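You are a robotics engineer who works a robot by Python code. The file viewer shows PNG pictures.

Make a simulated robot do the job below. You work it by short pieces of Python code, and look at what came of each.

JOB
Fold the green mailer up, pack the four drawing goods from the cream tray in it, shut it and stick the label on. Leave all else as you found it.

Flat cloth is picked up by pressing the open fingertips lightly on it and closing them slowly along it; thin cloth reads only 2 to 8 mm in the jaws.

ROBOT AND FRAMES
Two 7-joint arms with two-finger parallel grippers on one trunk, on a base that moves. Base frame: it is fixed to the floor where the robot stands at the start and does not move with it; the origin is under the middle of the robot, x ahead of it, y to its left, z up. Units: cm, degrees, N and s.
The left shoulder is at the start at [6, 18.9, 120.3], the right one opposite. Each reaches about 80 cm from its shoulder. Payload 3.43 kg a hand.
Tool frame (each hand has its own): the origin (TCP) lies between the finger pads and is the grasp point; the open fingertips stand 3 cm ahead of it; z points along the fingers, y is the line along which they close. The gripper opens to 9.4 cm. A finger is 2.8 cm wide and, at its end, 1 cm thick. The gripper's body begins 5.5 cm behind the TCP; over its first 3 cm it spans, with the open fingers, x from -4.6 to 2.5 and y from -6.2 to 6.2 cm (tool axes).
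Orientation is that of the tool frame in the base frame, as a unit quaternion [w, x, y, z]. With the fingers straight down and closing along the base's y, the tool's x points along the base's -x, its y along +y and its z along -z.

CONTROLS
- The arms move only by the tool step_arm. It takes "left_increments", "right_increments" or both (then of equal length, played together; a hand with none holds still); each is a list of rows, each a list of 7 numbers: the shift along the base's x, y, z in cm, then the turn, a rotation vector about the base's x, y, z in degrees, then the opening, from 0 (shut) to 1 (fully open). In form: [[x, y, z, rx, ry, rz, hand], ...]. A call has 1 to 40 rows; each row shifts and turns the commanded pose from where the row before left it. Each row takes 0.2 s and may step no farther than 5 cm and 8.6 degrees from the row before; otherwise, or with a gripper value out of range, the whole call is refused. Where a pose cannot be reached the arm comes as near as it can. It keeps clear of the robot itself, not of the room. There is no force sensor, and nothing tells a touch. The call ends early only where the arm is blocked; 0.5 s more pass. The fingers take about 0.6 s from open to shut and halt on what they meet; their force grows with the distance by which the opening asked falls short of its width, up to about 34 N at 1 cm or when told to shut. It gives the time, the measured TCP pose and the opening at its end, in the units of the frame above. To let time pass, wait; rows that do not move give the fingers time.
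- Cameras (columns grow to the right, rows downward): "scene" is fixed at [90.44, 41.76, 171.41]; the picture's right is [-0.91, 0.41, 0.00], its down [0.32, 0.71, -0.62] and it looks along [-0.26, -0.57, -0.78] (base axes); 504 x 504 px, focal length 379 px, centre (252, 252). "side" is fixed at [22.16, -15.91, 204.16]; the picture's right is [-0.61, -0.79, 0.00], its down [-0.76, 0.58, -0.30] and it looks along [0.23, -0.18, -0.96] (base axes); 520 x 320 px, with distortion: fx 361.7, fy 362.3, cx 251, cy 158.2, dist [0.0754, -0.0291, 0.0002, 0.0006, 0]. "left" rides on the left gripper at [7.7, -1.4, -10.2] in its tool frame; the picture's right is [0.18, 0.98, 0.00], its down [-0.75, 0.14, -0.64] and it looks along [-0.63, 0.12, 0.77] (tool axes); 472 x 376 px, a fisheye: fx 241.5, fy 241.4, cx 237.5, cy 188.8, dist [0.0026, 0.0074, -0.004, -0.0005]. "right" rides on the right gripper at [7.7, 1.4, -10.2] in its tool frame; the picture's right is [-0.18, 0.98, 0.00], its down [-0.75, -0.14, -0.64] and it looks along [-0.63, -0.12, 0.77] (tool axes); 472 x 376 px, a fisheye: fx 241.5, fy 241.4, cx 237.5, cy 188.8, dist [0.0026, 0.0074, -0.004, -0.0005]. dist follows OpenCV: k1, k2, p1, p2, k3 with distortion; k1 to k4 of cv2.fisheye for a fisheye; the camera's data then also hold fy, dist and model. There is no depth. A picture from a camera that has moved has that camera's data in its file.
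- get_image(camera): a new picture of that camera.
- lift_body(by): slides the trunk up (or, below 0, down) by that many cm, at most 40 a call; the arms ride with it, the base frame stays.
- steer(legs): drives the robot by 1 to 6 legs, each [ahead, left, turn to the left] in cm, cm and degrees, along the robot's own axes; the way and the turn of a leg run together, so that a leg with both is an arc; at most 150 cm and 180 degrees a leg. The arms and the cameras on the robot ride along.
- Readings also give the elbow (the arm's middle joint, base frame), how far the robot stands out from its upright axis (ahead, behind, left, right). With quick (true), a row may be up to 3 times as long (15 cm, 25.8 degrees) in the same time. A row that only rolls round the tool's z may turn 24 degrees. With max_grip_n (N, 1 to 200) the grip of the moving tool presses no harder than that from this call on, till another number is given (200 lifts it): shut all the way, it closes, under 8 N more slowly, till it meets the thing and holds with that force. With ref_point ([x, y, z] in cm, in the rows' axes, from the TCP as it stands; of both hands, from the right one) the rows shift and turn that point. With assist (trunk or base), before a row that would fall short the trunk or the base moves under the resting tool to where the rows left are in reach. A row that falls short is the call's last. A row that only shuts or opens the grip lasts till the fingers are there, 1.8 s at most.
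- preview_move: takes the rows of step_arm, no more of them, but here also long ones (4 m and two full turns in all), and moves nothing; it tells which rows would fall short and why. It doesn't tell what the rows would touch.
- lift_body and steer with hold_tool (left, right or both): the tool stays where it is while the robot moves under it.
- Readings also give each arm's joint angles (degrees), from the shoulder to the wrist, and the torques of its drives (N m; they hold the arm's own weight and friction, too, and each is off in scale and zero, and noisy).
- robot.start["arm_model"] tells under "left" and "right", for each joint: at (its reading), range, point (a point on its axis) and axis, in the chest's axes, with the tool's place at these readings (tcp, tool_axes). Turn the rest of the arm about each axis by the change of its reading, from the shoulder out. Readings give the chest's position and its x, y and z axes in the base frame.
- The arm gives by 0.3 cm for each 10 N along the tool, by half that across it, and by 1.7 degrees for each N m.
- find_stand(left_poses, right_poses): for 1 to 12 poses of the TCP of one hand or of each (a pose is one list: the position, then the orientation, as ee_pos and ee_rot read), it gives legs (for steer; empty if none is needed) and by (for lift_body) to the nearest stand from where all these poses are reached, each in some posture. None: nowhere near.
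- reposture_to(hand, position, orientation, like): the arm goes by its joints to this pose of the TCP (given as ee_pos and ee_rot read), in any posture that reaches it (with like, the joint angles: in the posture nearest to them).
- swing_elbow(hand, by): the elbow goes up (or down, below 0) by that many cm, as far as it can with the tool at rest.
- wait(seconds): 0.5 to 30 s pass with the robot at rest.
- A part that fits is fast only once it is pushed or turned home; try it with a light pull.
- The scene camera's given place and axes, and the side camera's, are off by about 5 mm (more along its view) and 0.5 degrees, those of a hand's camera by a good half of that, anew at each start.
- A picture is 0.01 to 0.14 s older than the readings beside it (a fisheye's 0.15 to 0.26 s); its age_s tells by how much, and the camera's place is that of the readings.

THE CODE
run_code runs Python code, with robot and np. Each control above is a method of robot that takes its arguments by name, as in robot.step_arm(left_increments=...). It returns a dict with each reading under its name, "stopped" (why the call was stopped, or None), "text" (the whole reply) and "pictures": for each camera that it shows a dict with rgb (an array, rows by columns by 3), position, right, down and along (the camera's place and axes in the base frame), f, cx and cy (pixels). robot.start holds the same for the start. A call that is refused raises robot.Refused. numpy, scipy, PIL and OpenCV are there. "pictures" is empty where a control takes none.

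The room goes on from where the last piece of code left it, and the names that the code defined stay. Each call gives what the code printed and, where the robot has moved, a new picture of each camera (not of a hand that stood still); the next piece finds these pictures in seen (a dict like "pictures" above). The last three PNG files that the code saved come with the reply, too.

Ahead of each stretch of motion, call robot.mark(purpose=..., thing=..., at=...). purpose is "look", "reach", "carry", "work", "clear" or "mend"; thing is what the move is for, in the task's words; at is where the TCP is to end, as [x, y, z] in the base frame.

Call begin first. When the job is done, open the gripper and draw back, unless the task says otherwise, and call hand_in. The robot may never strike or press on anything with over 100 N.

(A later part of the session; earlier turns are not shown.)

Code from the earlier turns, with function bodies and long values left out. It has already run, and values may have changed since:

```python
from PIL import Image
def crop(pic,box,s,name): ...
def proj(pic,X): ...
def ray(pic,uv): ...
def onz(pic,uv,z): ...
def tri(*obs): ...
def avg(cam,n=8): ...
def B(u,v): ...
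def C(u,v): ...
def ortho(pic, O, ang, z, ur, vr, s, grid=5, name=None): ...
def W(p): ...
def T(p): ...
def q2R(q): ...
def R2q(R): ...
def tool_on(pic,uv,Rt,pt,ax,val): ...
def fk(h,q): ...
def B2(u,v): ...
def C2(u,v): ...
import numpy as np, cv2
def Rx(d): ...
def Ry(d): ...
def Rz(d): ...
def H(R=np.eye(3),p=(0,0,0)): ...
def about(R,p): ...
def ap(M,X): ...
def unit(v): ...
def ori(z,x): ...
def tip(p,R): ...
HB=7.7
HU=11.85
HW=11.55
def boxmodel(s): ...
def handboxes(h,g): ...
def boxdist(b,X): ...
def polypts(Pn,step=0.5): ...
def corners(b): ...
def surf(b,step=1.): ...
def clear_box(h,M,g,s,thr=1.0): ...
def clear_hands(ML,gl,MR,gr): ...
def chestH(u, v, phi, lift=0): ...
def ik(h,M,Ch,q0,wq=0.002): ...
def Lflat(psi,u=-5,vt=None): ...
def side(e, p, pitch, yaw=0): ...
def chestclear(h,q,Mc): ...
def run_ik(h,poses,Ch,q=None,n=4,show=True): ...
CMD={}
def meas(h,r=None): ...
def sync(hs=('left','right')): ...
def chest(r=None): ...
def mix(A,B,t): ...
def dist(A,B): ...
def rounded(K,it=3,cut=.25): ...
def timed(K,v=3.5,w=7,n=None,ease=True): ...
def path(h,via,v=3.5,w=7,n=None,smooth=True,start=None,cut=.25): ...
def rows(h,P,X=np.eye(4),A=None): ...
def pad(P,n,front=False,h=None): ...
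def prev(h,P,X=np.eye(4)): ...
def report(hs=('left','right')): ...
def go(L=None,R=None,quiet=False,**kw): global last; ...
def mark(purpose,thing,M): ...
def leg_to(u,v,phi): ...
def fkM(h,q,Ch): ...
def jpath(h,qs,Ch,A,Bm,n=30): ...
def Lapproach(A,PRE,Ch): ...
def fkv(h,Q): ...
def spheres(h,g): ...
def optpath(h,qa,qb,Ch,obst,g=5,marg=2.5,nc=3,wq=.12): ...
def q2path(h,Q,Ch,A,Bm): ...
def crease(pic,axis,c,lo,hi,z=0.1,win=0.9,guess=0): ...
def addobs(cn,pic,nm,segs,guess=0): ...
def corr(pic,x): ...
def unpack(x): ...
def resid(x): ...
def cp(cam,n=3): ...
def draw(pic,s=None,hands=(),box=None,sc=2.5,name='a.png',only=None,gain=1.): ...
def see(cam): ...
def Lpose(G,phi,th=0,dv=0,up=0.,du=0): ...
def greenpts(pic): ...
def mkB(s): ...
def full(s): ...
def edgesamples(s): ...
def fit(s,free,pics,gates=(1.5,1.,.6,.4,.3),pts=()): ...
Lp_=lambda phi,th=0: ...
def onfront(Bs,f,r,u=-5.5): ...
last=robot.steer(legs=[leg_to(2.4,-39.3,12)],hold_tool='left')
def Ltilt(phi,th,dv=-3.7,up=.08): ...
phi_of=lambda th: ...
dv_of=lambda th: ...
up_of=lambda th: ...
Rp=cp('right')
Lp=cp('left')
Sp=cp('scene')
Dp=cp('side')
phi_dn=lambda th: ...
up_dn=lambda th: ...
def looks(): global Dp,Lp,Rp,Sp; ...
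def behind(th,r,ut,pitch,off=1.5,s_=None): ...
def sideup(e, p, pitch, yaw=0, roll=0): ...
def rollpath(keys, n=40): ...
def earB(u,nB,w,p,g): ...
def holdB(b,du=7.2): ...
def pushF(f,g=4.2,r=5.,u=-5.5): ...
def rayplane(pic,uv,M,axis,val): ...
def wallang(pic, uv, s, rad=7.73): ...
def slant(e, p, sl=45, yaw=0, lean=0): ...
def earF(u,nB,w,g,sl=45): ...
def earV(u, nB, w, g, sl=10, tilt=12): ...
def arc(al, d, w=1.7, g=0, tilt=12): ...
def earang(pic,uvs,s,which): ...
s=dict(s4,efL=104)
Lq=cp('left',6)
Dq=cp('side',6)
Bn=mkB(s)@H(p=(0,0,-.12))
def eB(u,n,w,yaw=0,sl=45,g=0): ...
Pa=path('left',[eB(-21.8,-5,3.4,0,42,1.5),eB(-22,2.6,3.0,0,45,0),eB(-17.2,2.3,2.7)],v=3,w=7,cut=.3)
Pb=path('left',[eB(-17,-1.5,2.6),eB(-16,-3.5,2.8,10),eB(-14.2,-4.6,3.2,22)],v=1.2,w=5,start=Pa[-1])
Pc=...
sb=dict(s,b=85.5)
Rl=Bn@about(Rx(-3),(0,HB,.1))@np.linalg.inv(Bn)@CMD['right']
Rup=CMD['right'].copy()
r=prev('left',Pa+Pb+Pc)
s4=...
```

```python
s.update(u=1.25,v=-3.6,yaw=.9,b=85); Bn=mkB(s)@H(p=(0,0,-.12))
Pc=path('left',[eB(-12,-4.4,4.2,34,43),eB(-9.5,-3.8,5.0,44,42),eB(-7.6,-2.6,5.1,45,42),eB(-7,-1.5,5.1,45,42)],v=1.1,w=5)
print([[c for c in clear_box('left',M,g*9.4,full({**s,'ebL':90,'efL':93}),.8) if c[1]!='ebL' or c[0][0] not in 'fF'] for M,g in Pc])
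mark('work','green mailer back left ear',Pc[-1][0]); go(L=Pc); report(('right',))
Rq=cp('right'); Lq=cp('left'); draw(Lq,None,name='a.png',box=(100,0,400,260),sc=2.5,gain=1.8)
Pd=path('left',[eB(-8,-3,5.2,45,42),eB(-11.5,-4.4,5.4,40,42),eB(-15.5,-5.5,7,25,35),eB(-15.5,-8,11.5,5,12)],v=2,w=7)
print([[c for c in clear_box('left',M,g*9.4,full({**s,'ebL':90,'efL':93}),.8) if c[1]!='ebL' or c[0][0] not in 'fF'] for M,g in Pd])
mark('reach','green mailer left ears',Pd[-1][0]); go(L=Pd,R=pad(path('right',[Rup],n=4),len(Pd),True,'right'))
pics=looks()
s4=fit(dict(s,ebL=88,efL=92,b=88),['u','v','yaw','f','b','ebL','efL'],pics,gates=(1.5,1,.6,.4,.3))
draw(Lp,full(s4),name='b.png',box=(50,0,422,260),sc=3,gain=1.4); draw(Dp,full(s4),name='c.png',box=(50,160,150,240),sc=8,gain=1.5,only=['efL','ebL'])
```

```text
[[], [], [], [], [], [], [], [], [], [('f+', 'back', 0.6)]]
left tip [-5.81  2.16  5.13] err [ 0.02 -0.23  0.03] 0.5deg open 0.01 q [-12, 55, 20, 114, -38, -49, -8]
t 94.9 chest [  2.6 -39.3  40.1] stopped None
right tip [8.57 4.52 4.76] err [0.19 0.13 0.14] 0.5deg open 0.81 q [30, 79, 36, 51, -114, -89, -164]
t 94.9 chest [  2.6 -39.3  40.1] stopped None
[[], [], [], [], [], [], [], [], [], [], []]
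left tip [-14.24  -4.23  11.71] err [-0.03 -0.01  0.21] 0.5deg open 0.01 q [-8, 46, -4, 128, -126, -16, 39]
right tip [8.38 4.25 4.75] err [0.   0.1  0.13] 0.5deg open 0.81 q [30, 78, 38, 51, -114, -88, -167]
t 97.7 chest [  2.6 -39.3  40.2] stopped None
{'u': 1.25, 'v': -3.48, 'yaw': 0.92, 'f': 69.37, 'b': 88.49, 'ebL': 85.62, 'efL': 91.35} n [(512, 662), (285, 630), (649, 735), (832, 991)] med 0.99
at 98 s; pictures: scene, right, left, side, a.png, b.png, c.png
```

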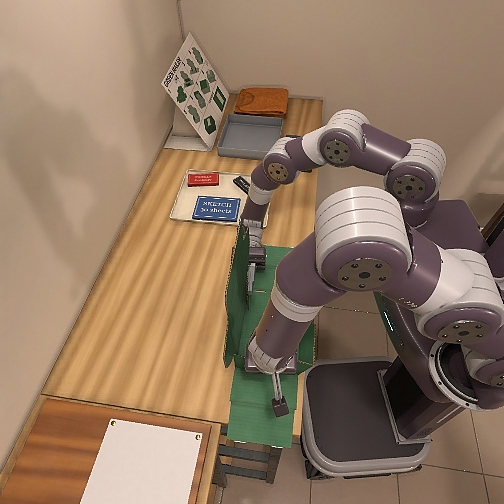

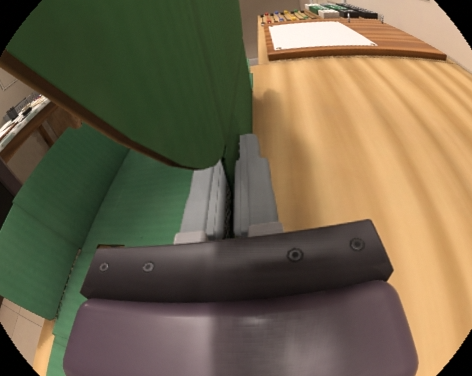

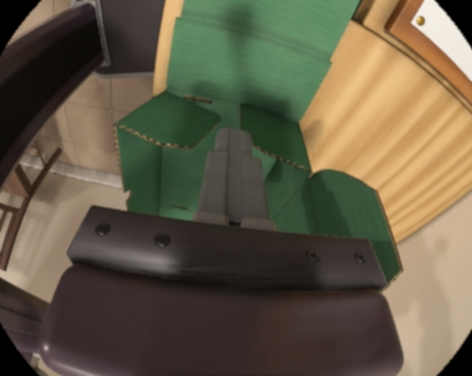

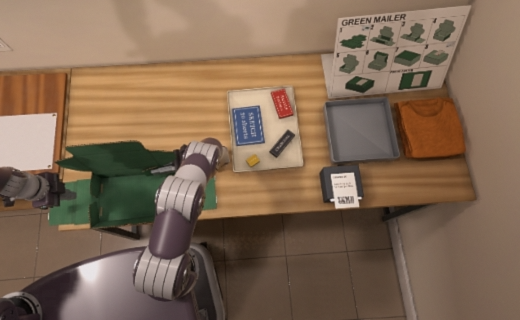

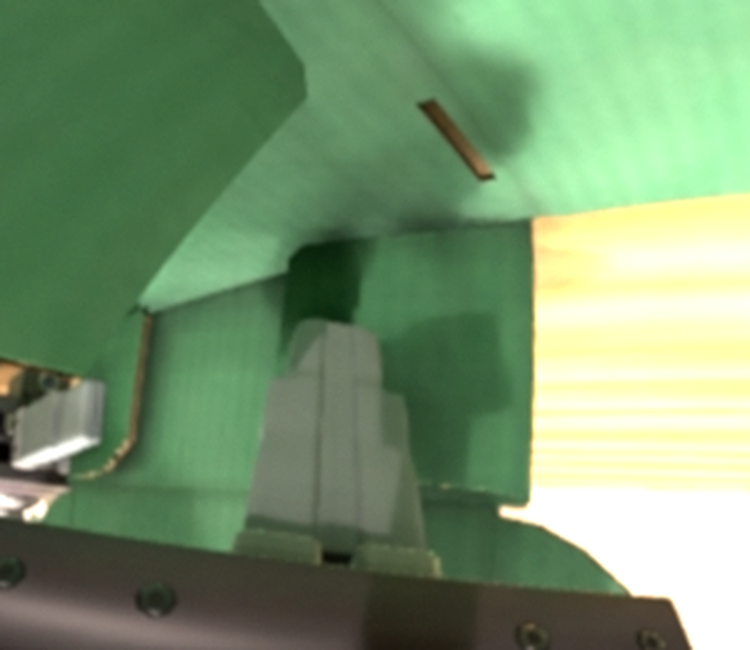

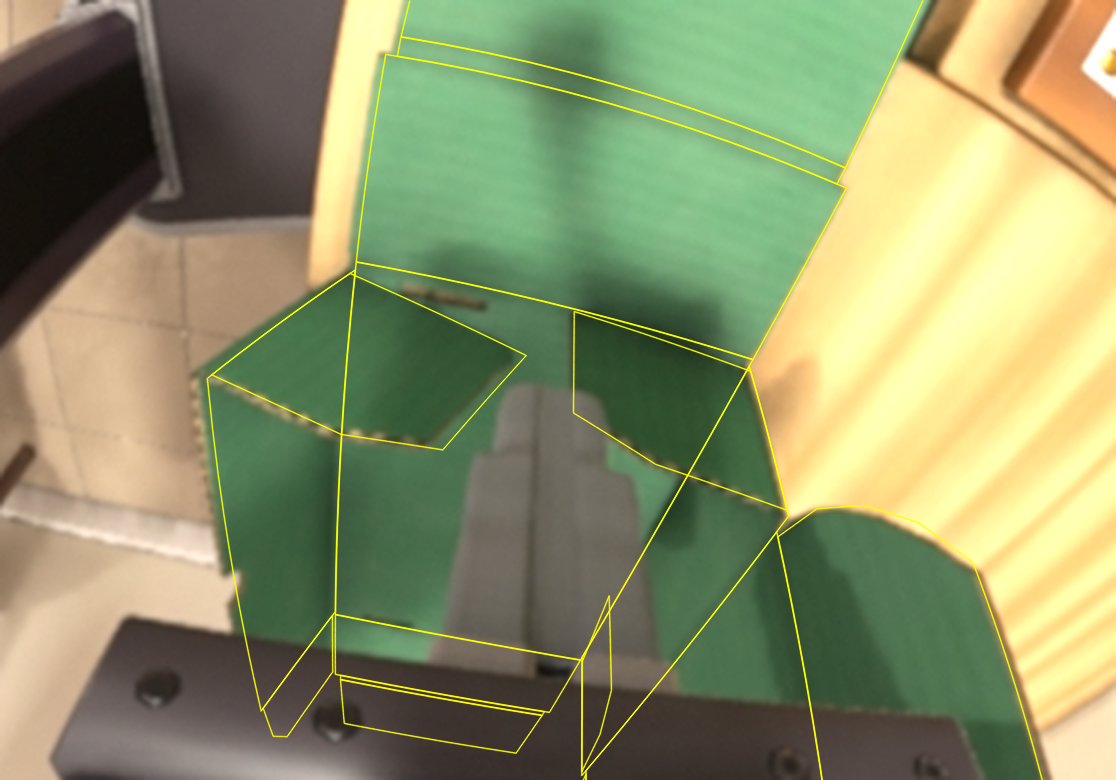

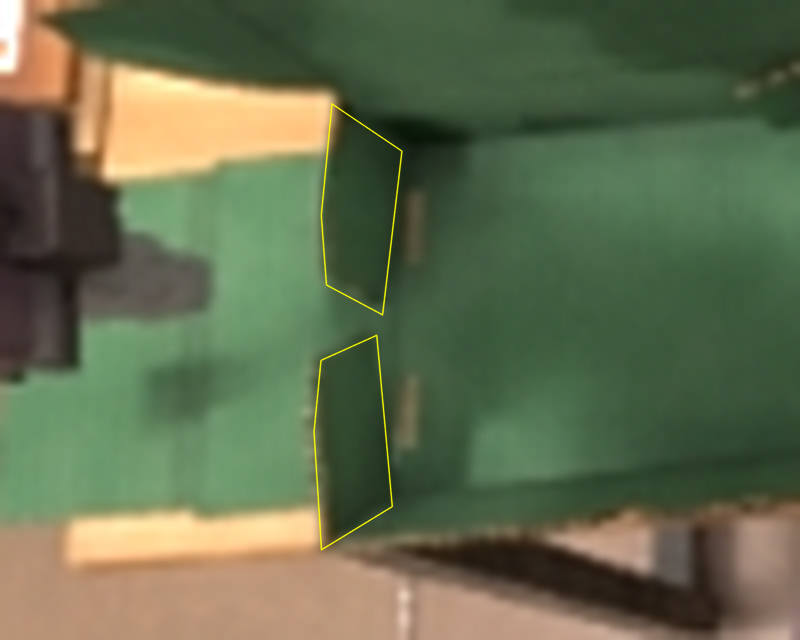

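```python
s=dict(s4,f=68.5,efL=90); Bn=mkB(s)@H(p=(0,0,-.12))
def notch(f,dz=0,g=2.4,tilt=5):
    a_=np.radians(f); d,r_=5.35,6.88
    Pf=np.array([-11.62,-HB-r_*np.cos(a_)+d*np.sin(a_),.12+r_*np.sin(a_)+d*np.cos(a_)+dz])
    R_=Rx(tilt)@ori((0,0,-1),(-1,0,0)); return (Bn@tip(Pf+R_[:,1]*(g/2+.85),R_),g/9.4)
Pa=path('left',[notch(68.5,2.2),notch(68.5,.15)],v=1.5,w=5)
Pb=path('left',[notch(f,-.05) for f in (72,76,80,84,88,91)],v=.6,start=Pa[-1],smooth=False)
print([ap(M,(0,0,3)).round(1).tolist() for M,g in (Pa[-1],Pb[-1])],clear_box('left',Pb[-1][0],2.4,full({**s,'f':91}),1.2))
r=prev('left',Pa+Pb)
mark('reach','green mailer left ears',Pa[-1][0]); go(L=Pa,quiet=True)
mark('work','green mailer left ears',Pb[-1][0]); go(L=Pb); print(last['left_joint torques'])
pics=looks()
s4=fit(dict(s,f=90),['u','v','yaw','f','b','ebL','efL'],pics,gates=(1,.6,.4,.3))
draw(Lp,full(s4),name='b.png',box=(90,20,400,240),sc=3.5,gain=1.6)
```

```text
[[-10.3, -6.8, 8.8], [-10.4, -3.8, 7.0]] [('f-', 'efL', -0.1), ('f+', 'ebL', 0.2)]
left 13 every row is in reach
left tip [-10.36  -3.78   7.26] err [ 0.   -0.    0.23] 0.3deg open 2.37 q [-24, 48, 5, 122, -111, 1, 33]
t 101.2 chest [  2.7 -39.2  40.2] stopped None
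[0.29, -10.11, -4.21, 1.59, -0.02, -0.19, -0.09]
{'u': 1.15, 'v': -3.28, 'yaw': 0.59, 'f': 90.94, 'b': 89.11, 'ebL': 84.29, 'efL': 90.09} n [(443, 583), (320, 672), (641, 729), (835, 934)] med 0.86
at 101 s; pictures: scene, left, side, b.png
```

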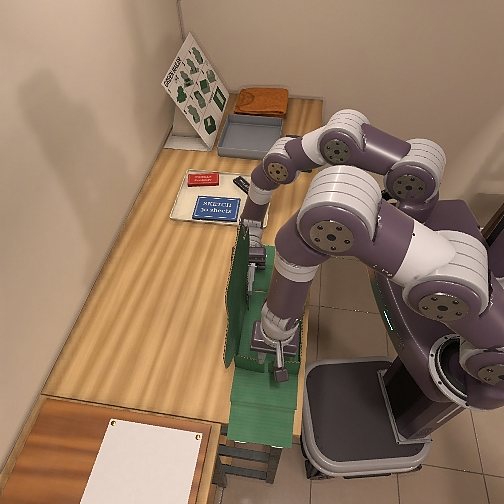

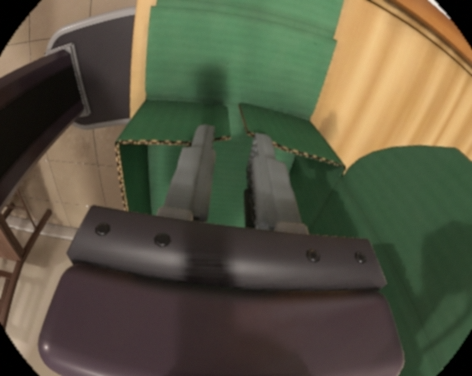

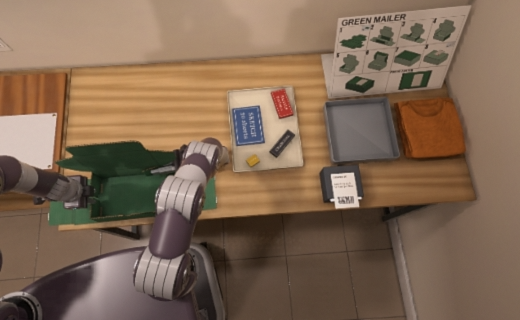

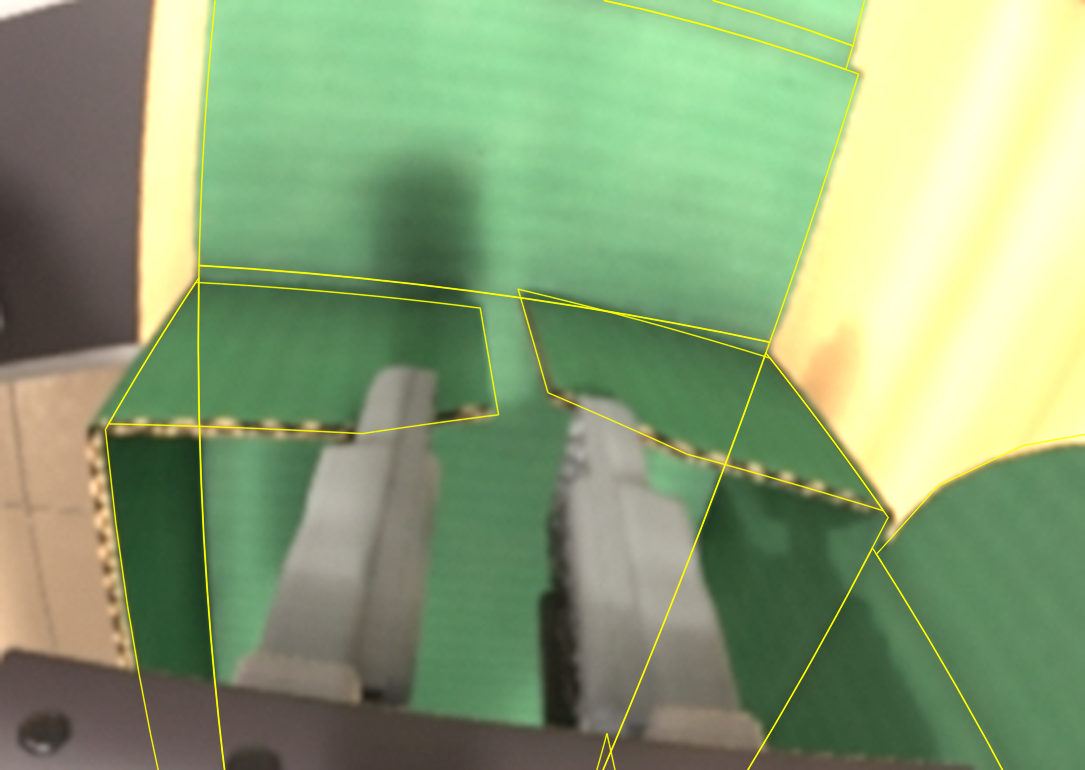

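```python
t0_=np.array(last['left_joint torques'])
A=CMD['left']
go(L=path('left',[H(p=(-.42,.1,0))@A,H(p=(-.42,.2,-.5))@A],n=4,smooth=False))
def force(h,dt,r=None):
    r=r or last; p,R_,pts,axs=fk(h,r[h+'_joint angles']); pt=p+3*R_[:,2]
    J=np.cross(axs,(pt-pts)/100); F=np.linalg.lstsq(J[:6],np.array(dt)[:6],rcond=None)[0]; return (chest(r)[:3,:3]@F).round(1)
print(last['left_joint torques'],force('left',np.array(last['left_joint torques'])-t0_))
pics=looks()
s=fit(dict(s4),['u','v','yaw','f','b','ebL','efL'],pics,gates=(.6,.4,.3))
draw(Lp,None,name='b.png',box=(110,60,370,200),sc=4,gain=1.6)
```

```text
left tip [-10.67  -3.65   7.09] err [ 0.1  -0.08  0.56] 0.4deg open 2.39 q [-23, 46, 9, 120, -112, 1, 33]
t 102.2 chest [  2.7 -39.4  40.2] stopped None
[1.29, -5.55, -2.97, 1.6, -0.29, 0.47, -0.16] [ -2.2   3.6 -15. ]
{'u': 1.19, 'v': -3.52, 'yaw': 0.86, 'f': 92.82, 'b': 88.68, 'ebL': 84.86, 'efL': 85.13} n [(437, 585), (237, 690), (635, 724), (839, 949)] med 0.87
at 102 s; pictures: scene, side, b.png
```

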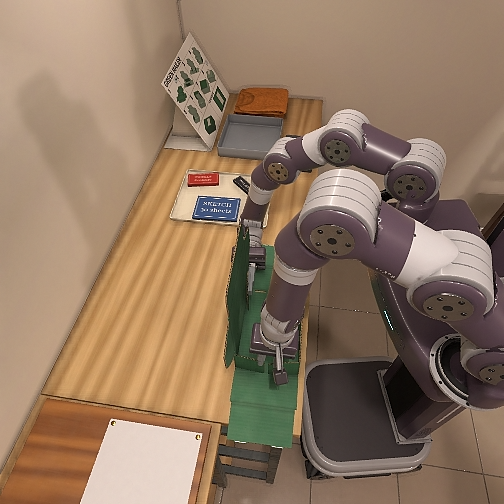

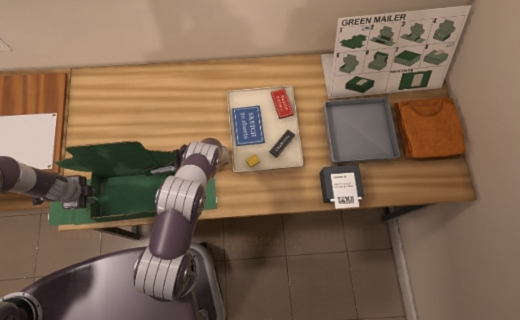

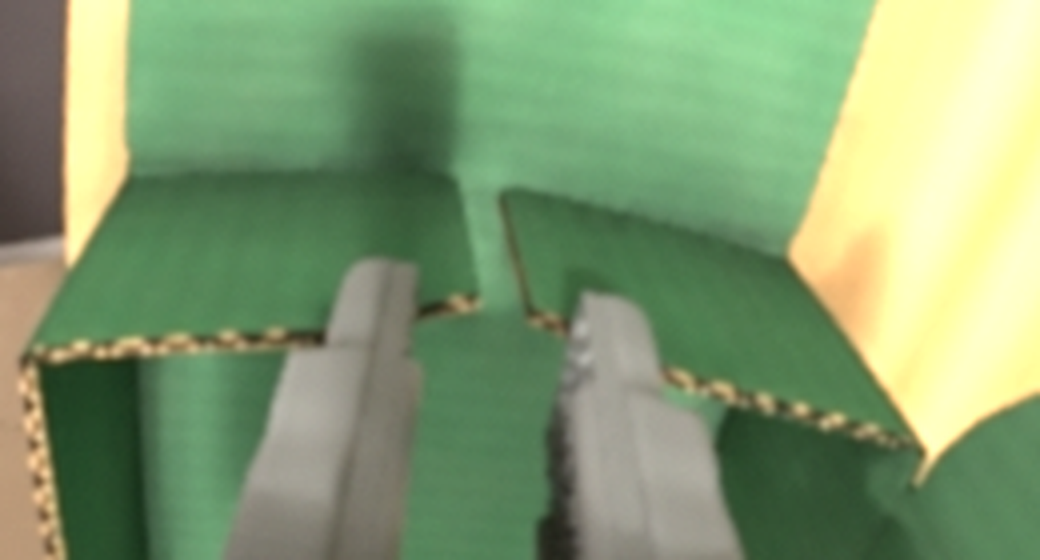

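```python
s.update(f=91.5,efL=86,ebL=85,ebR=88,b=88,u=1.18,v=-3.45,yaw=.7); Bn=mkB(s)@H(p=(0,0,-.12)); Ch=chest()
A=CMD['right']
Pa=path('right',[(A,.35),(H(p=(1,0,0))@A,.68),(H(p=(4,0,.1))@A,.7),(H(p=(8.5,0,.8))@A,.68)],v=2,smooth=False)
def earR(al,d,w,g,tilt=0,over=0):   # right hand forking the front right ear, turned al degrees
    M=tip((HW+d,-HB,w),Ry(-tilt)@ori((0,0,-1),(1,0,0))@Rz(-over))
    return (Bn@about(Rz(al),(HW,-HB,0))@M,g/9.4)
top=earR(0,4.8,10.5,2.6)[0]
qa,e=ik('right',Pa[-1][0],Ch,np.array(last['right_joint angles'])); print(qa.round(),e)
for q0_ in ([10,30,30,125,-60,-10,-10],[10,30,30,125,0,-10,-70]):
    qb,e=ik('right',top,Ch,np.array(q0_,float)); print(qb.round(),e)
def Rori(pitch,roll): return sideup(1,(0,0,0),pitch)[:3,:3]@Rz(roll)
print(Rori(90,180).round(2),top[:3,:3].round(2))
p0=ap(Pa[-1][0],(0,0,3)); p1=ap(top,(0,0,3)); E0=Rori(5,0).T@Pa[-1][0][:3,:3]
from scipy.interpolate import PchipInterpolator
def keypath(keys,n=40):
    f=PchipInterpolator(np.linspace(0,1,len(keys)),np.array(keys,float)); return f(np.linspace(0,1,n))
for sg in (1,-1):
    kp=keypath([[*p0,5,0,.68],[21,2,9,18,12*sg,.6],[23,-3,13,40,55*sg,.45],[21,-8,14,65,120*sg,.35],[*p1,90,180*sg,.28]])
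    K=[(tip(x[:3],Rz(.7*t)@Rori(x[3],x[4])@mix(H(E0),np.eye(4),t)[:3,:3]),x[5]) for x,t in zip(kp,np.linspace(0,1,len(kp)))]
    Pb=timed(K,3.5,8.3); print(sg,len(Pb),dist(Pb[-1][0],top))
    tw=[earR(0,4.8,3,2.6),earR(45,4.8,3,1.3,6),earR(90,4.8,3,1.3,14,8),earR(90,8.4,2.6,2.8,25)]
    r=prev('right',Pa[1::2]+Pb+tw)
    if 'every row' in r['text']: break
print([clear_box('right',M,g*9.4,full(s),1.) for M,g in Pb[::2]],min(clear_hands(CMD['left'],2.4,M,g*9.4) for M,g in Pb[::3]))
print([clear_box('right',M,g*9.4,full({**s,'efR':a_}),1.) for (M,g),a_ in zip(tw,(0,45,90,90))])
```

```text
[  41.   82.   32.   46. -124.  -94. -163.] 0.0003485856408958321
[  4.  23.  31. 137.   0. -12. -84.] 0.006828279690940013
[  4.  23.  32. 137.   1. -11. -84.] 0.0007615335678588834
[[ 1.  0. -0.]
 [ 0. -1.  0.]
 [ 0.  0. -1.]] [[ 1.    0.01  0.  ]
 [ 0.01 -1.    0.  ]
 [ 0.    0.   -1.  ]]
1 26 (np.float64(0.0), np.float64(7.975705798115302e-15))
right 34 every row is in reach
[[], [], [], [], [], [], [], [], [], [], [], [], []] 19.4
[[], [('f+', 'efR', 0.7), ('f-', 'efR', 0.5), ('F+', 'efR', 0.8), ('F-', 'efR', 0.5)], [('f+', 'efR', 0.4), ('f-', 'efR', 0.4), ('F+', 'efR', 0.4), ('F-', 'efR', 0.4)], [('motor', 'front', 0.7), ('motor', 'efR', 0.8)]]
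at 102 s; pictures: scene, side
```

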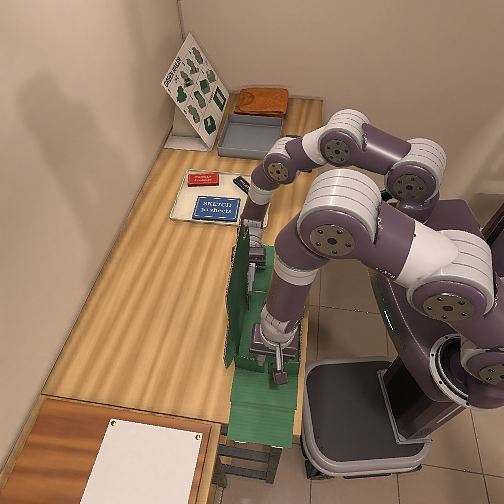

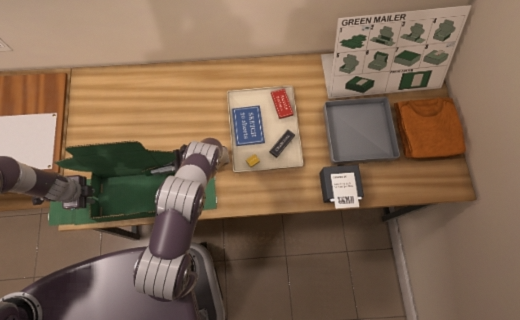

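```python
mark('clear','green mailer back right ear',Pa[-1][0]); go(R=Pa); report(('left',))
pics=looks()
s4=fit(dict(s),['u','v','yaw','f','b','ebR'],pics,gates=(1.5,1,.6,.4,.3))
draw(Rp,full(s4),name='b.png',sc=2,gain=1.4); draw(Lp,None,name='c.png',box=(110,60,370,200),sc=3,gain=1.6)
```

```text
right tip [17.05  4.18  5.34] err [ 0.17  0.03 -0.09] 0.7deg open 6.46 q [41, 82, 32, 46, -125, -94, -163]
t 104.3 chest [  2.7 -39.3  40.2] stopped None
left tip [-10.72  -3.78   7.08] err [ 0.06 -0.2   0.55] 0.3deg open 2.39 q [-23, 47, 8, 120, -111, 1, 33]
t 104.3 chest [  2.7 -39.3  40.2] stopped None
{'u': 1.27, 'v': -3.72, 'yaw': -0.26, 'f': 93.07, 'b': 83.22, 'ebR': 98.24} n [(495, 650), (304, 727), (915, 1013), (876, 973)] med 0.86
at 104 s; pictures: scene, right, side, b.png, c.png
```

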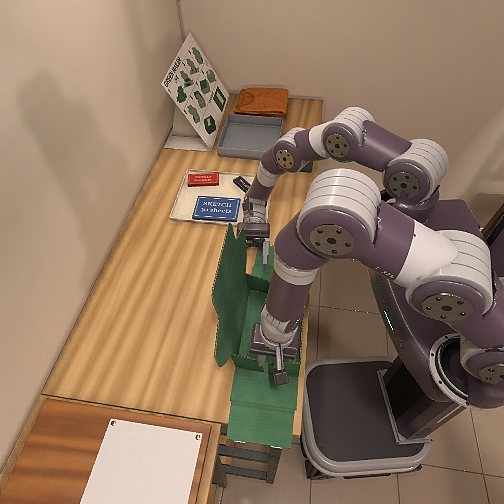

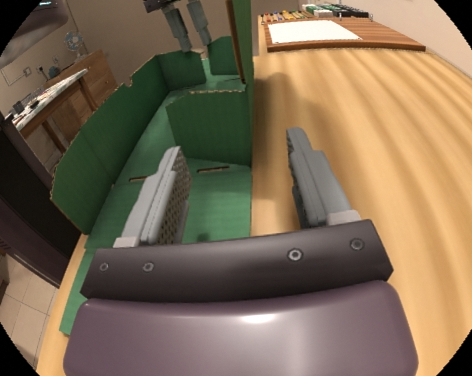

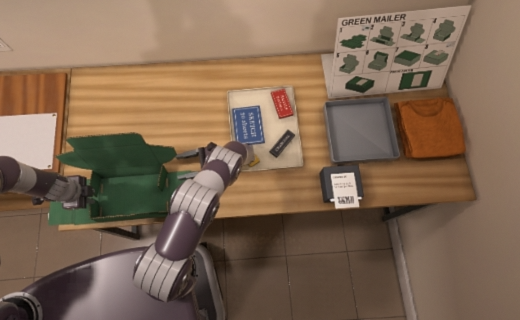

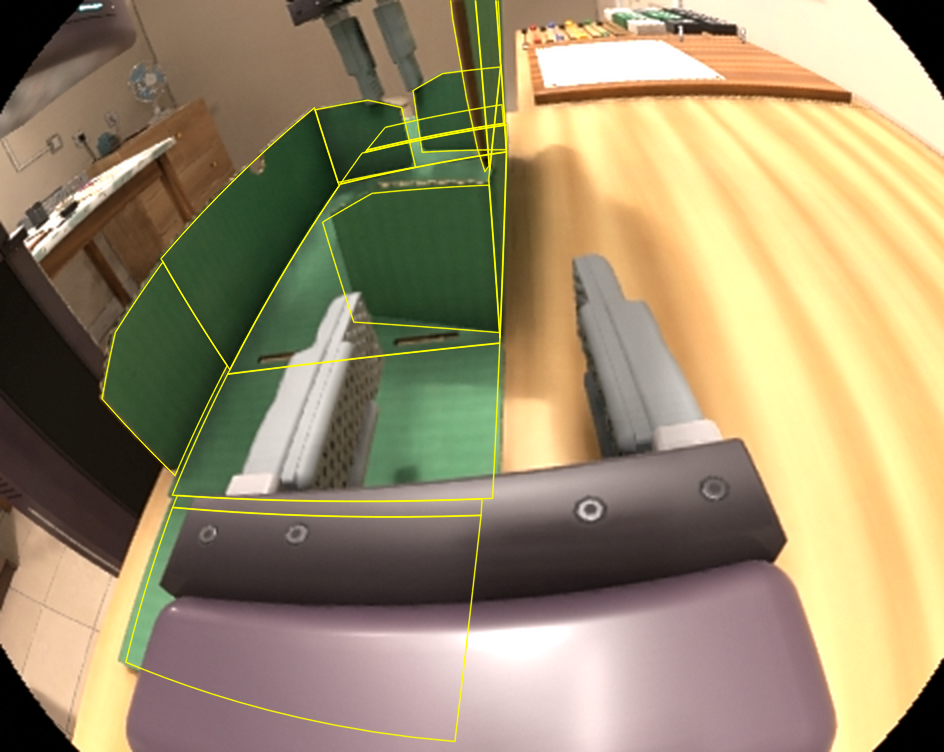

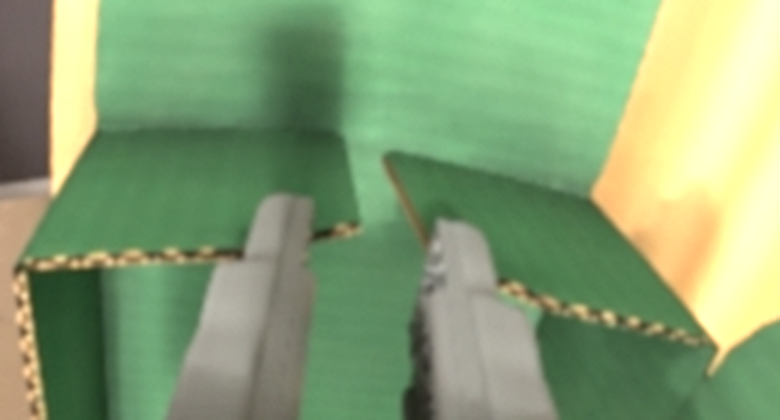

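```python
A=CMD['left']; Pf=ap(A,(0,-(1.2+.85),3))
def relL(A,g0,g1,dt):
    Pf=ap(A,(0,-(g0/2+.85),3)); R_=Rx(dt)@A[:3,:3]; return (tip(Pf+R_[:,1]*(g1/2+.85),R_),g1/9.4)
Pl=[relL(A,2.4,2.05,-4.2),relL(A,2.4,1.7,-8.4)]
s.update(u=1.25,v=-3.7,yaw=-.2); Bn=mkB(s)@H(p=(0,0,-.12))
top=earR(0,4.8,10.5,2.6)[0]; D=top@np.linalg.inv(Pb[-1][0])
Pb2=[(mix(M,D@M,(i+1)/len(Pb)),g) for i,(M,g) in enumerate(Pb)]
mark('reach','green mailer front right ear',Pb2[-1][0]); go(L=Pl,R=Pb2)
pics=looks()
s=fit(dict(s,b=88,ebR=90),['u','v','yaw','f','b','ebR'],pics,gates=(1.5,1,.6,.4,.3))
draw(Rp,full(s),name='b.png',sc=2,gain=1.4); draw(Lp,None,name='c.png',box=(110,60,370,200),sc=3,gain=1.6)
```

```text
left tip [-10.77  -3.83   6.62] err [-0.    0.1   0.36] 0.3deg open 1.64 q [-22, 48, 9, 112, 3, 14, -82]
right tip [ 17.64 -11.34  10.57] err [0.11 0.04 0.07] 0.7deg open 2.63 q [4, -1, 60, 121, -74, 0, -8]
t 111.5 chest [  2.8 -39.4  39.8] stopped None
{'u': 1.27, 'v': -3.74, 'yaw': 0.45, 'f': 92.15, 'b': 86.87, 'ebR': 93.15} n [(419, 800), (201, 729), (781, 1201), (775, 1080)] med 1.01
at 112 s; pictures: scene, right, left, side, b.png, c.png
```

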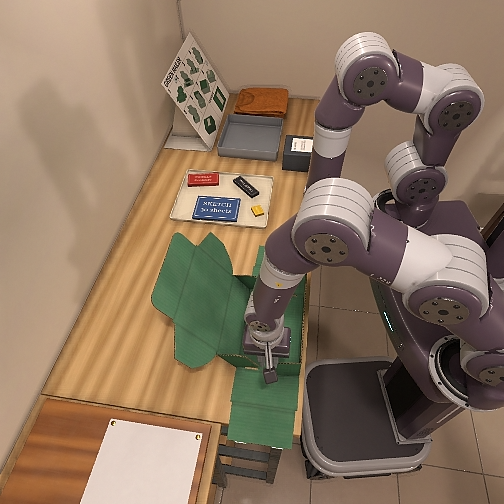

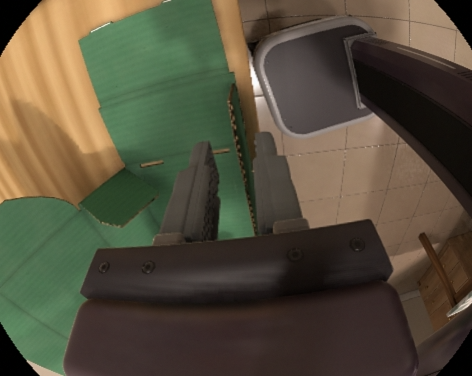

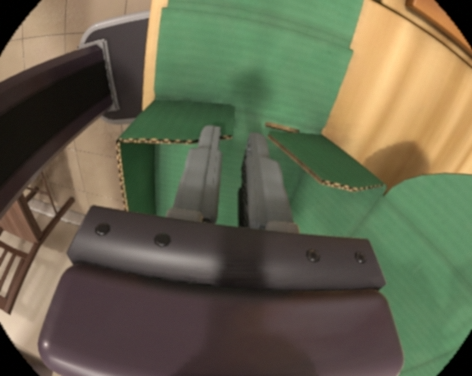

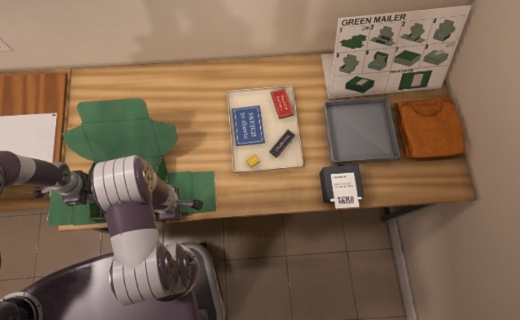

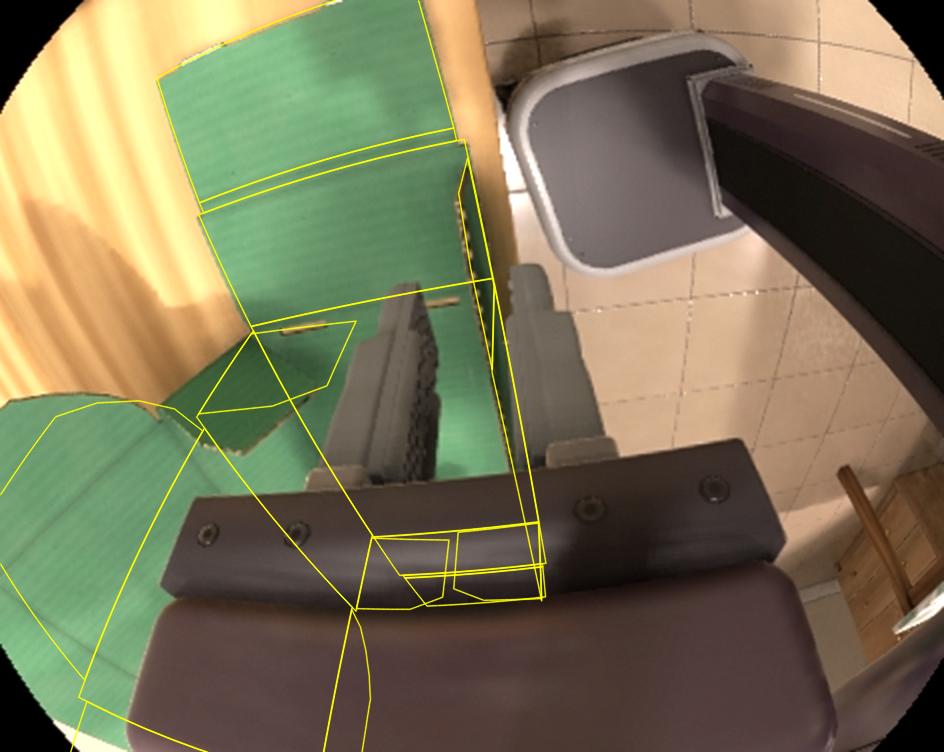

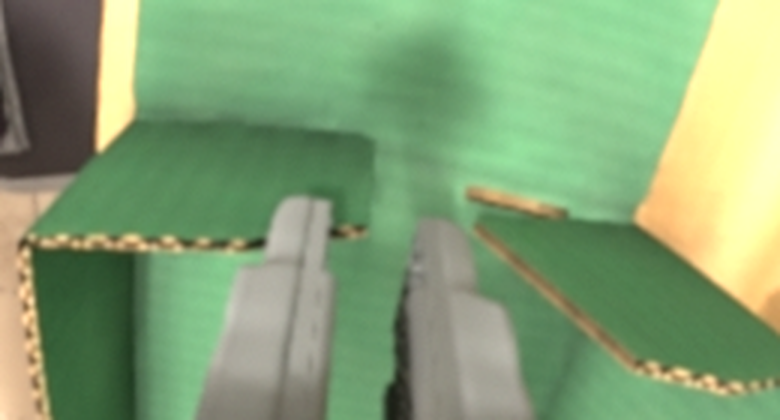

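```python
s=fit(dict(s,b=56,ebR=90,ebL=86),['u','v','yaw','f','b','ebR','ebL'],pics,gates=(1.5,1,.6,.4,.3))
Bn=mkB(s)@H(p=(0,0,-.12))@about(Rx(-1.2),(0,-HB,0))
Pa=path('right',[earR(0,4.9,6.5,2.6),earR(0,4.9,3,2.2),earR(0,4.9,3,1.25)],v=2,smooth=False)
Pb=path('right',[earR(a_,4.9,3,1.25,12*a_/90,min(9,a_*.5)*-1) for a_ in np.linspace(5,88,12)],v=1.2,w=6.5,start=Pa[-1],smooth=False)
M=Pb[-1][0]; print(M[:3,:3].round(2),ap(np.linalg.inv(Bn)@M,(0,0,3)).round(2))
print(clear_box('right',M,1.25,full({**s,'efR':88,'b':90}),1.2))
r=prev('right',Pa+Pb)
```

```text
{'u': 1.17, 'v': -3.73, 'yaw': 0.49, 'f': 92.08, 'b': 55.57, 'ebR': 106.71, 'ebL': 84.89} n [(682, 800), (360, 729), (857, 1201), (901, 1080)] med 0.99
[[ 0.18  0.98  0.01]
 [ 0.97 -0.18  0.18]
 [ 0.18 -0.03 -0.98]] [11.64 -2.72  3.  ]
[('f+', 'efR', 0.4), ('f-', 'efR', 0.4), ('F+', 'efR', 0.4), ('F-', 'efR', 0.4)]
right 20 every row is in reach
at 112 s; pictures: scene, side
```

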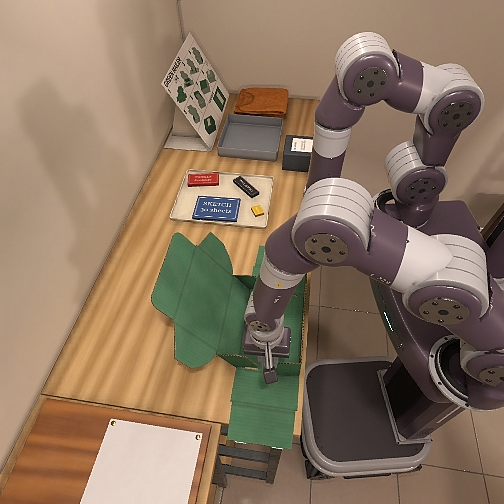

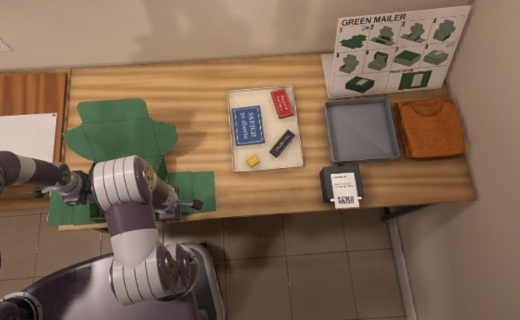

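```python
Pb=path('right',[earR(a_,4.9,3,1.25,12*a_/90,min(9,a_*.5)) for a_ in np.linspace(5,45,6)],v=1.2,w=6.5,start=Pa[-1],smooth=False)
Pa=[(M,g) for M,g in path('right',[earR(0,4.9,6.5,2.6),earR(0,4.9,3,2.6)],v=2,smooth=False)]
Pb=[earR(0,4.9,3,1.25)]+Pb
go(R=Pa,quiet=True); mark('work','green mailer front right ear',Pb[-1][0]); go(R=Pb); report(('left',))
pics=looks()
s4=fit(dict(s,efR=42),['u','v','yaw','f','b','ebR','efR'],pics,gates=(1.5,1,.6,.4,.3))
draw(Rp,full(s4),name='b.png',sc=2,gain=1.4); draw(Lp,None,name='c.png',box=(110,60,370,200),sc=3,gain=1.6)
```

```text
right tip [16.17 -7.51  2.91] err [ 0.03  0.17 -0.01] 0.4deg open 1.27 q [-3, 4, 83, 92, -96, 5, -34]
t 115.8 chest [  2.7 -39.4  39.8] stopped None
left tip [-10.81  -3.84   6.62] err [-0.04  0.08  0.36] 0.3deg open 1.64 q [-22, 48, 9, 112, 3, 14, -82]
t 115.8 chest [  2.7 -39.4  39.8] stopped None
{'u': 1.1, 'v': -3.65, 'yaw': 1.19, 'f': 92.2, 'b': 54.46, 'ebR': 108.57, 'efR': 43.75} n [(694, 811), (382, 774), (688, 901), (929, 1099)] med 0.94
at 116 s; pictures: scene, right, side, b.png, c.png
```

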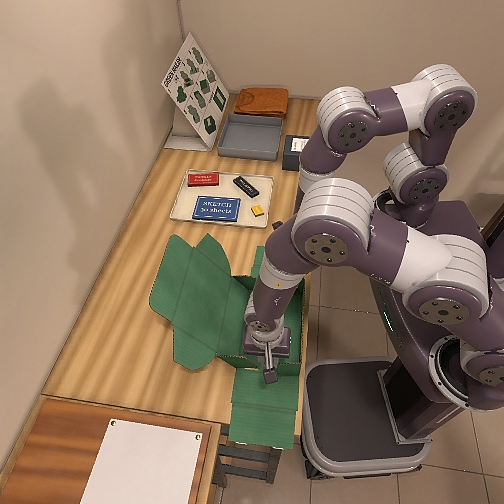

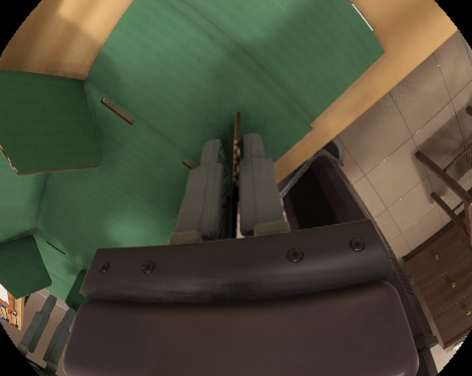

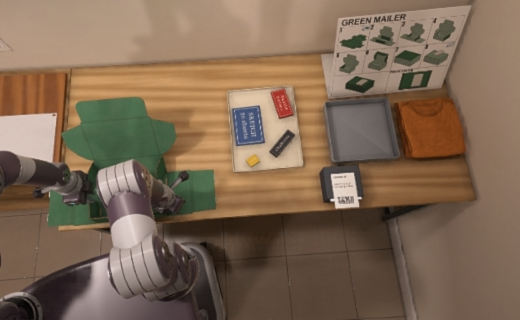

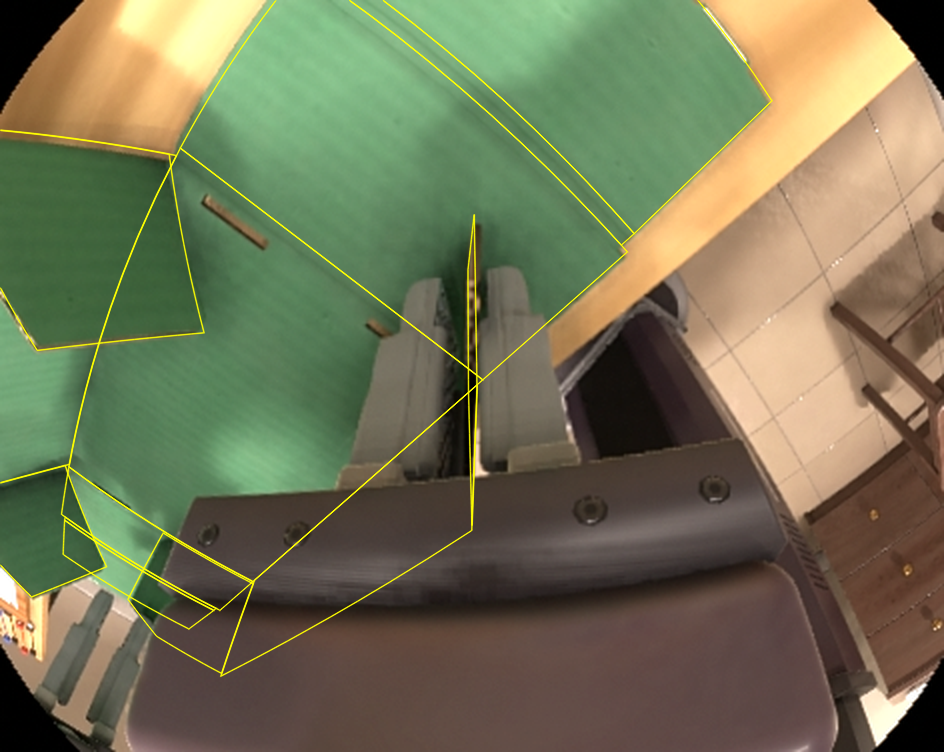

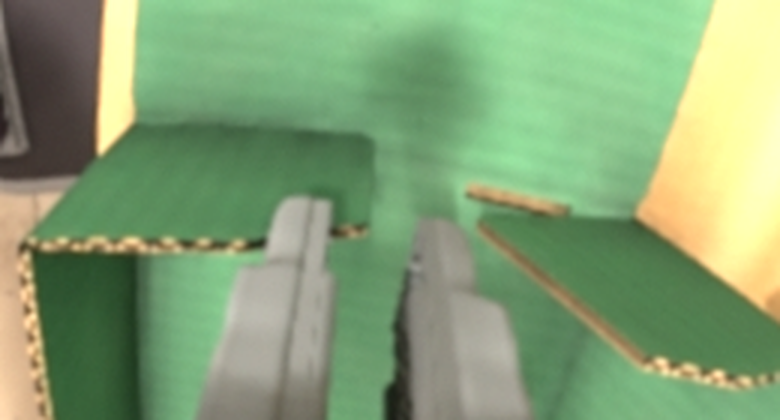

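```python
s=dict(s4); Bn=mkB(s)@H(p=(0,0,-.12))@about(Rx(-1.2),(0,-HB,0))
Pb=path('right',[earR(a_,4.9,3,1.25,12*a_/90,9) for a_ in np.linspace(52,89,6)],v=1.2,w=6.5,smooth=False)
M=earR(90,4.9,3,0,12,0)[0]
Pb+=[(mix(Pb[-1][0],M,.55),.09),(M,0.),(M,0.)]
r=prev('right',Pb)
mark('work','green mailer front right ear',M); go(R=Pb); report(('left',))
pics=looks()
s=fit(dict(s,efR=90),['u','v','yaw','f','b','ebR','ebL','efL'],pics,gates=(1.5,1,.6,.4,.3))
draw(Rp,full(s),name='b.png',sc=2,gain=1.4); draw(Lp,full(s),name='c.png',box=(110,60,410,220),sc=3,gain=1.6)
```

```text
right 11 every row is in reach
right tip [12.72 -5.97  2.89] err [ 0.12  0.09 -0.01] 0.8deg open 0.66 q [-8, -7, 96, 85, -140, 5, -22]
t 118.1 chest [  2.7 -39.3  39.8] stopped None
left tip [-10.7   -4.04   6.34] err [ 0.07 -0.11  0.08] 0.4deg open 1.64 q [-22, 48, 9, 112, 3, 14, -82]
t 118.1 chest [  2.7 -39.3  39.8] stopped None
{'u': 1.22, 'v': -4.01, 'yaw': 2.21, 'f': 92.7, 'b': 52.61, 'ebR': 105.35, 'ebL': 83.2, 'efL': 85.3} n [(689, 788), (374, 743), (728, 945), (934, 1077)] med 0.78
at 118 s; pictures: scene, right, side, b.png, c.png
```

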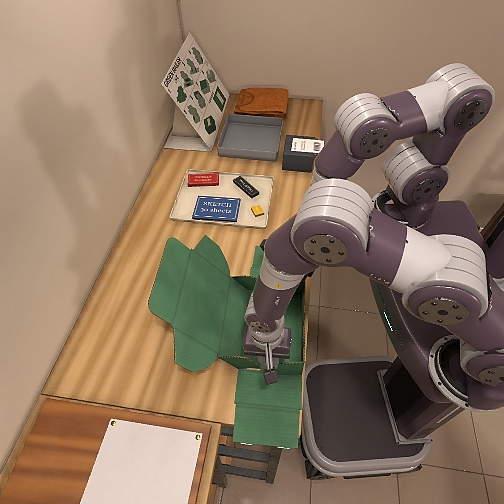

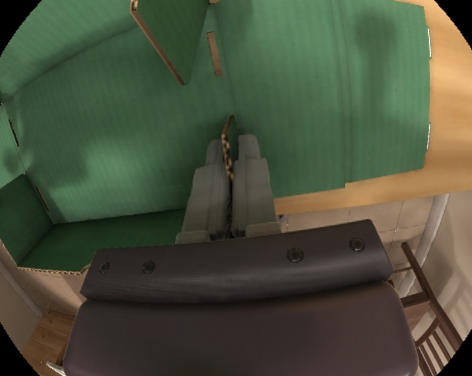

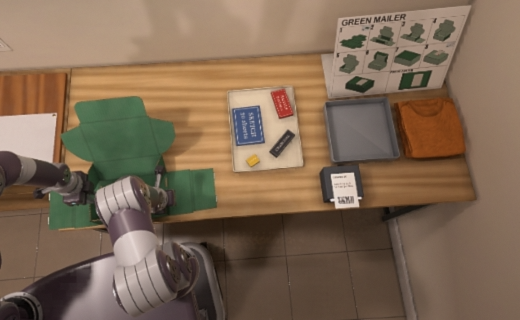

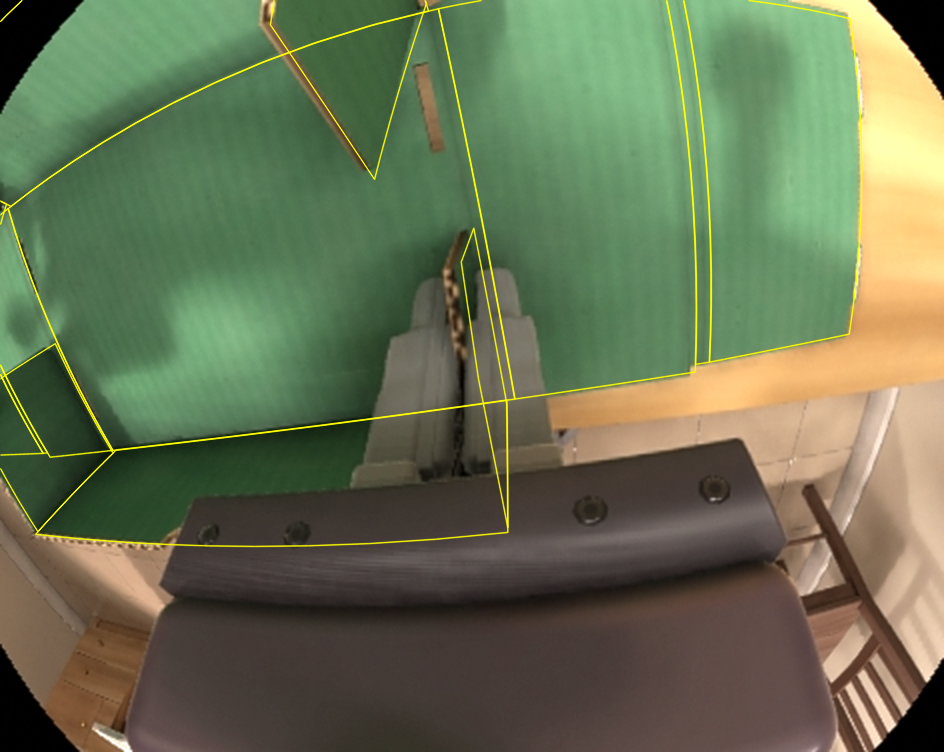

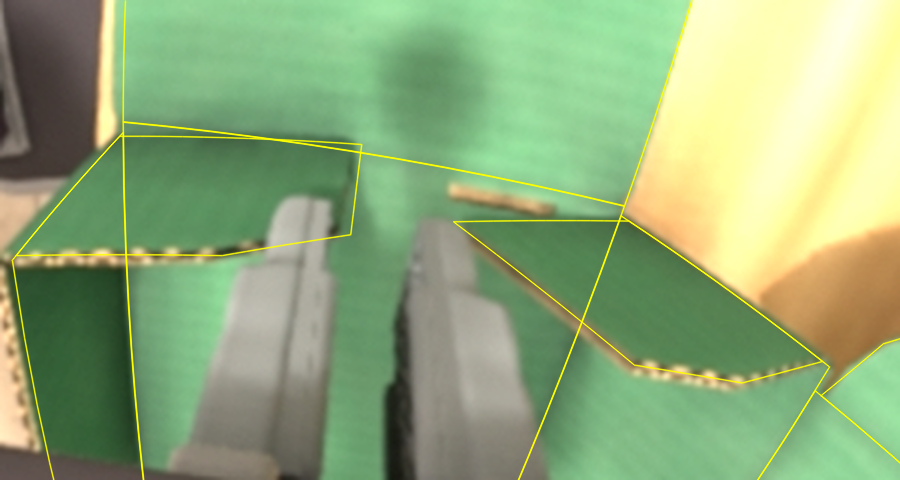

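```python
import inspect
pics=looks()
draw(Sp,None,box=(150,100,504,400),sc=3,name='a.png')
draw(Dp,None,sc=2.2,name='b.png')
im=np.hstack([Lp['rgb'],Rp['rgb']]); Image.fromarray(im).resize((im.shape[1]*2,im.shape[0]*2),Image.LANCZOS).save('c.png')
report()
print(HW,HB,HU)
print(handboxes('left',2.4))
```

```text
left tip [-10.7   -4.04   6.34] err [ 0.07 -0.11  0.08] 0.4deg open 1.64 q [-22, 48, 9, 112, 3, 14, -82]
right tip [12.72 -5.97  2.89] err [ 0.12  0.09 -0.01] 0.8deg open 0.66 q [-8, -7, 96, 85, -140, 5, -22]
t 118.1 chest [  2.7 -39.3  39.8] stopped None
11.47 7.62 11.81
{'f+': ((-1.4, 1.4), (1.2, 2.2), (0, 3)), 'f-': ((-1.4, 1.4), (-2.2, -1.2), (0, 3)), 'F+': ((-1.4, 1.4), (1.2, 2.65), (-5.5, 0)), 'F-': ((-1.4, 1.4), (-2.65, -1.2), (-5.5, 0)), 'body': ((-2.5, 2.5), (-6.2, 6.2), (-10.5, -5.5)), 'motor': ((-4.6, -2.5), (-3, 3), (-11, -5.5)), 'wrist': ((-4, 4), (-4, 4), (-24.5, -10.5)), 'cam': ((6.6, 10.8), (-3.4, 0.6000000000000001), (-13.4, -9)), 'stalk': ((4, 7), (-2.4, -0.3999999999999999), (-14, -11))}
at 118 s; pictures: a.png, b.png, c.png
```

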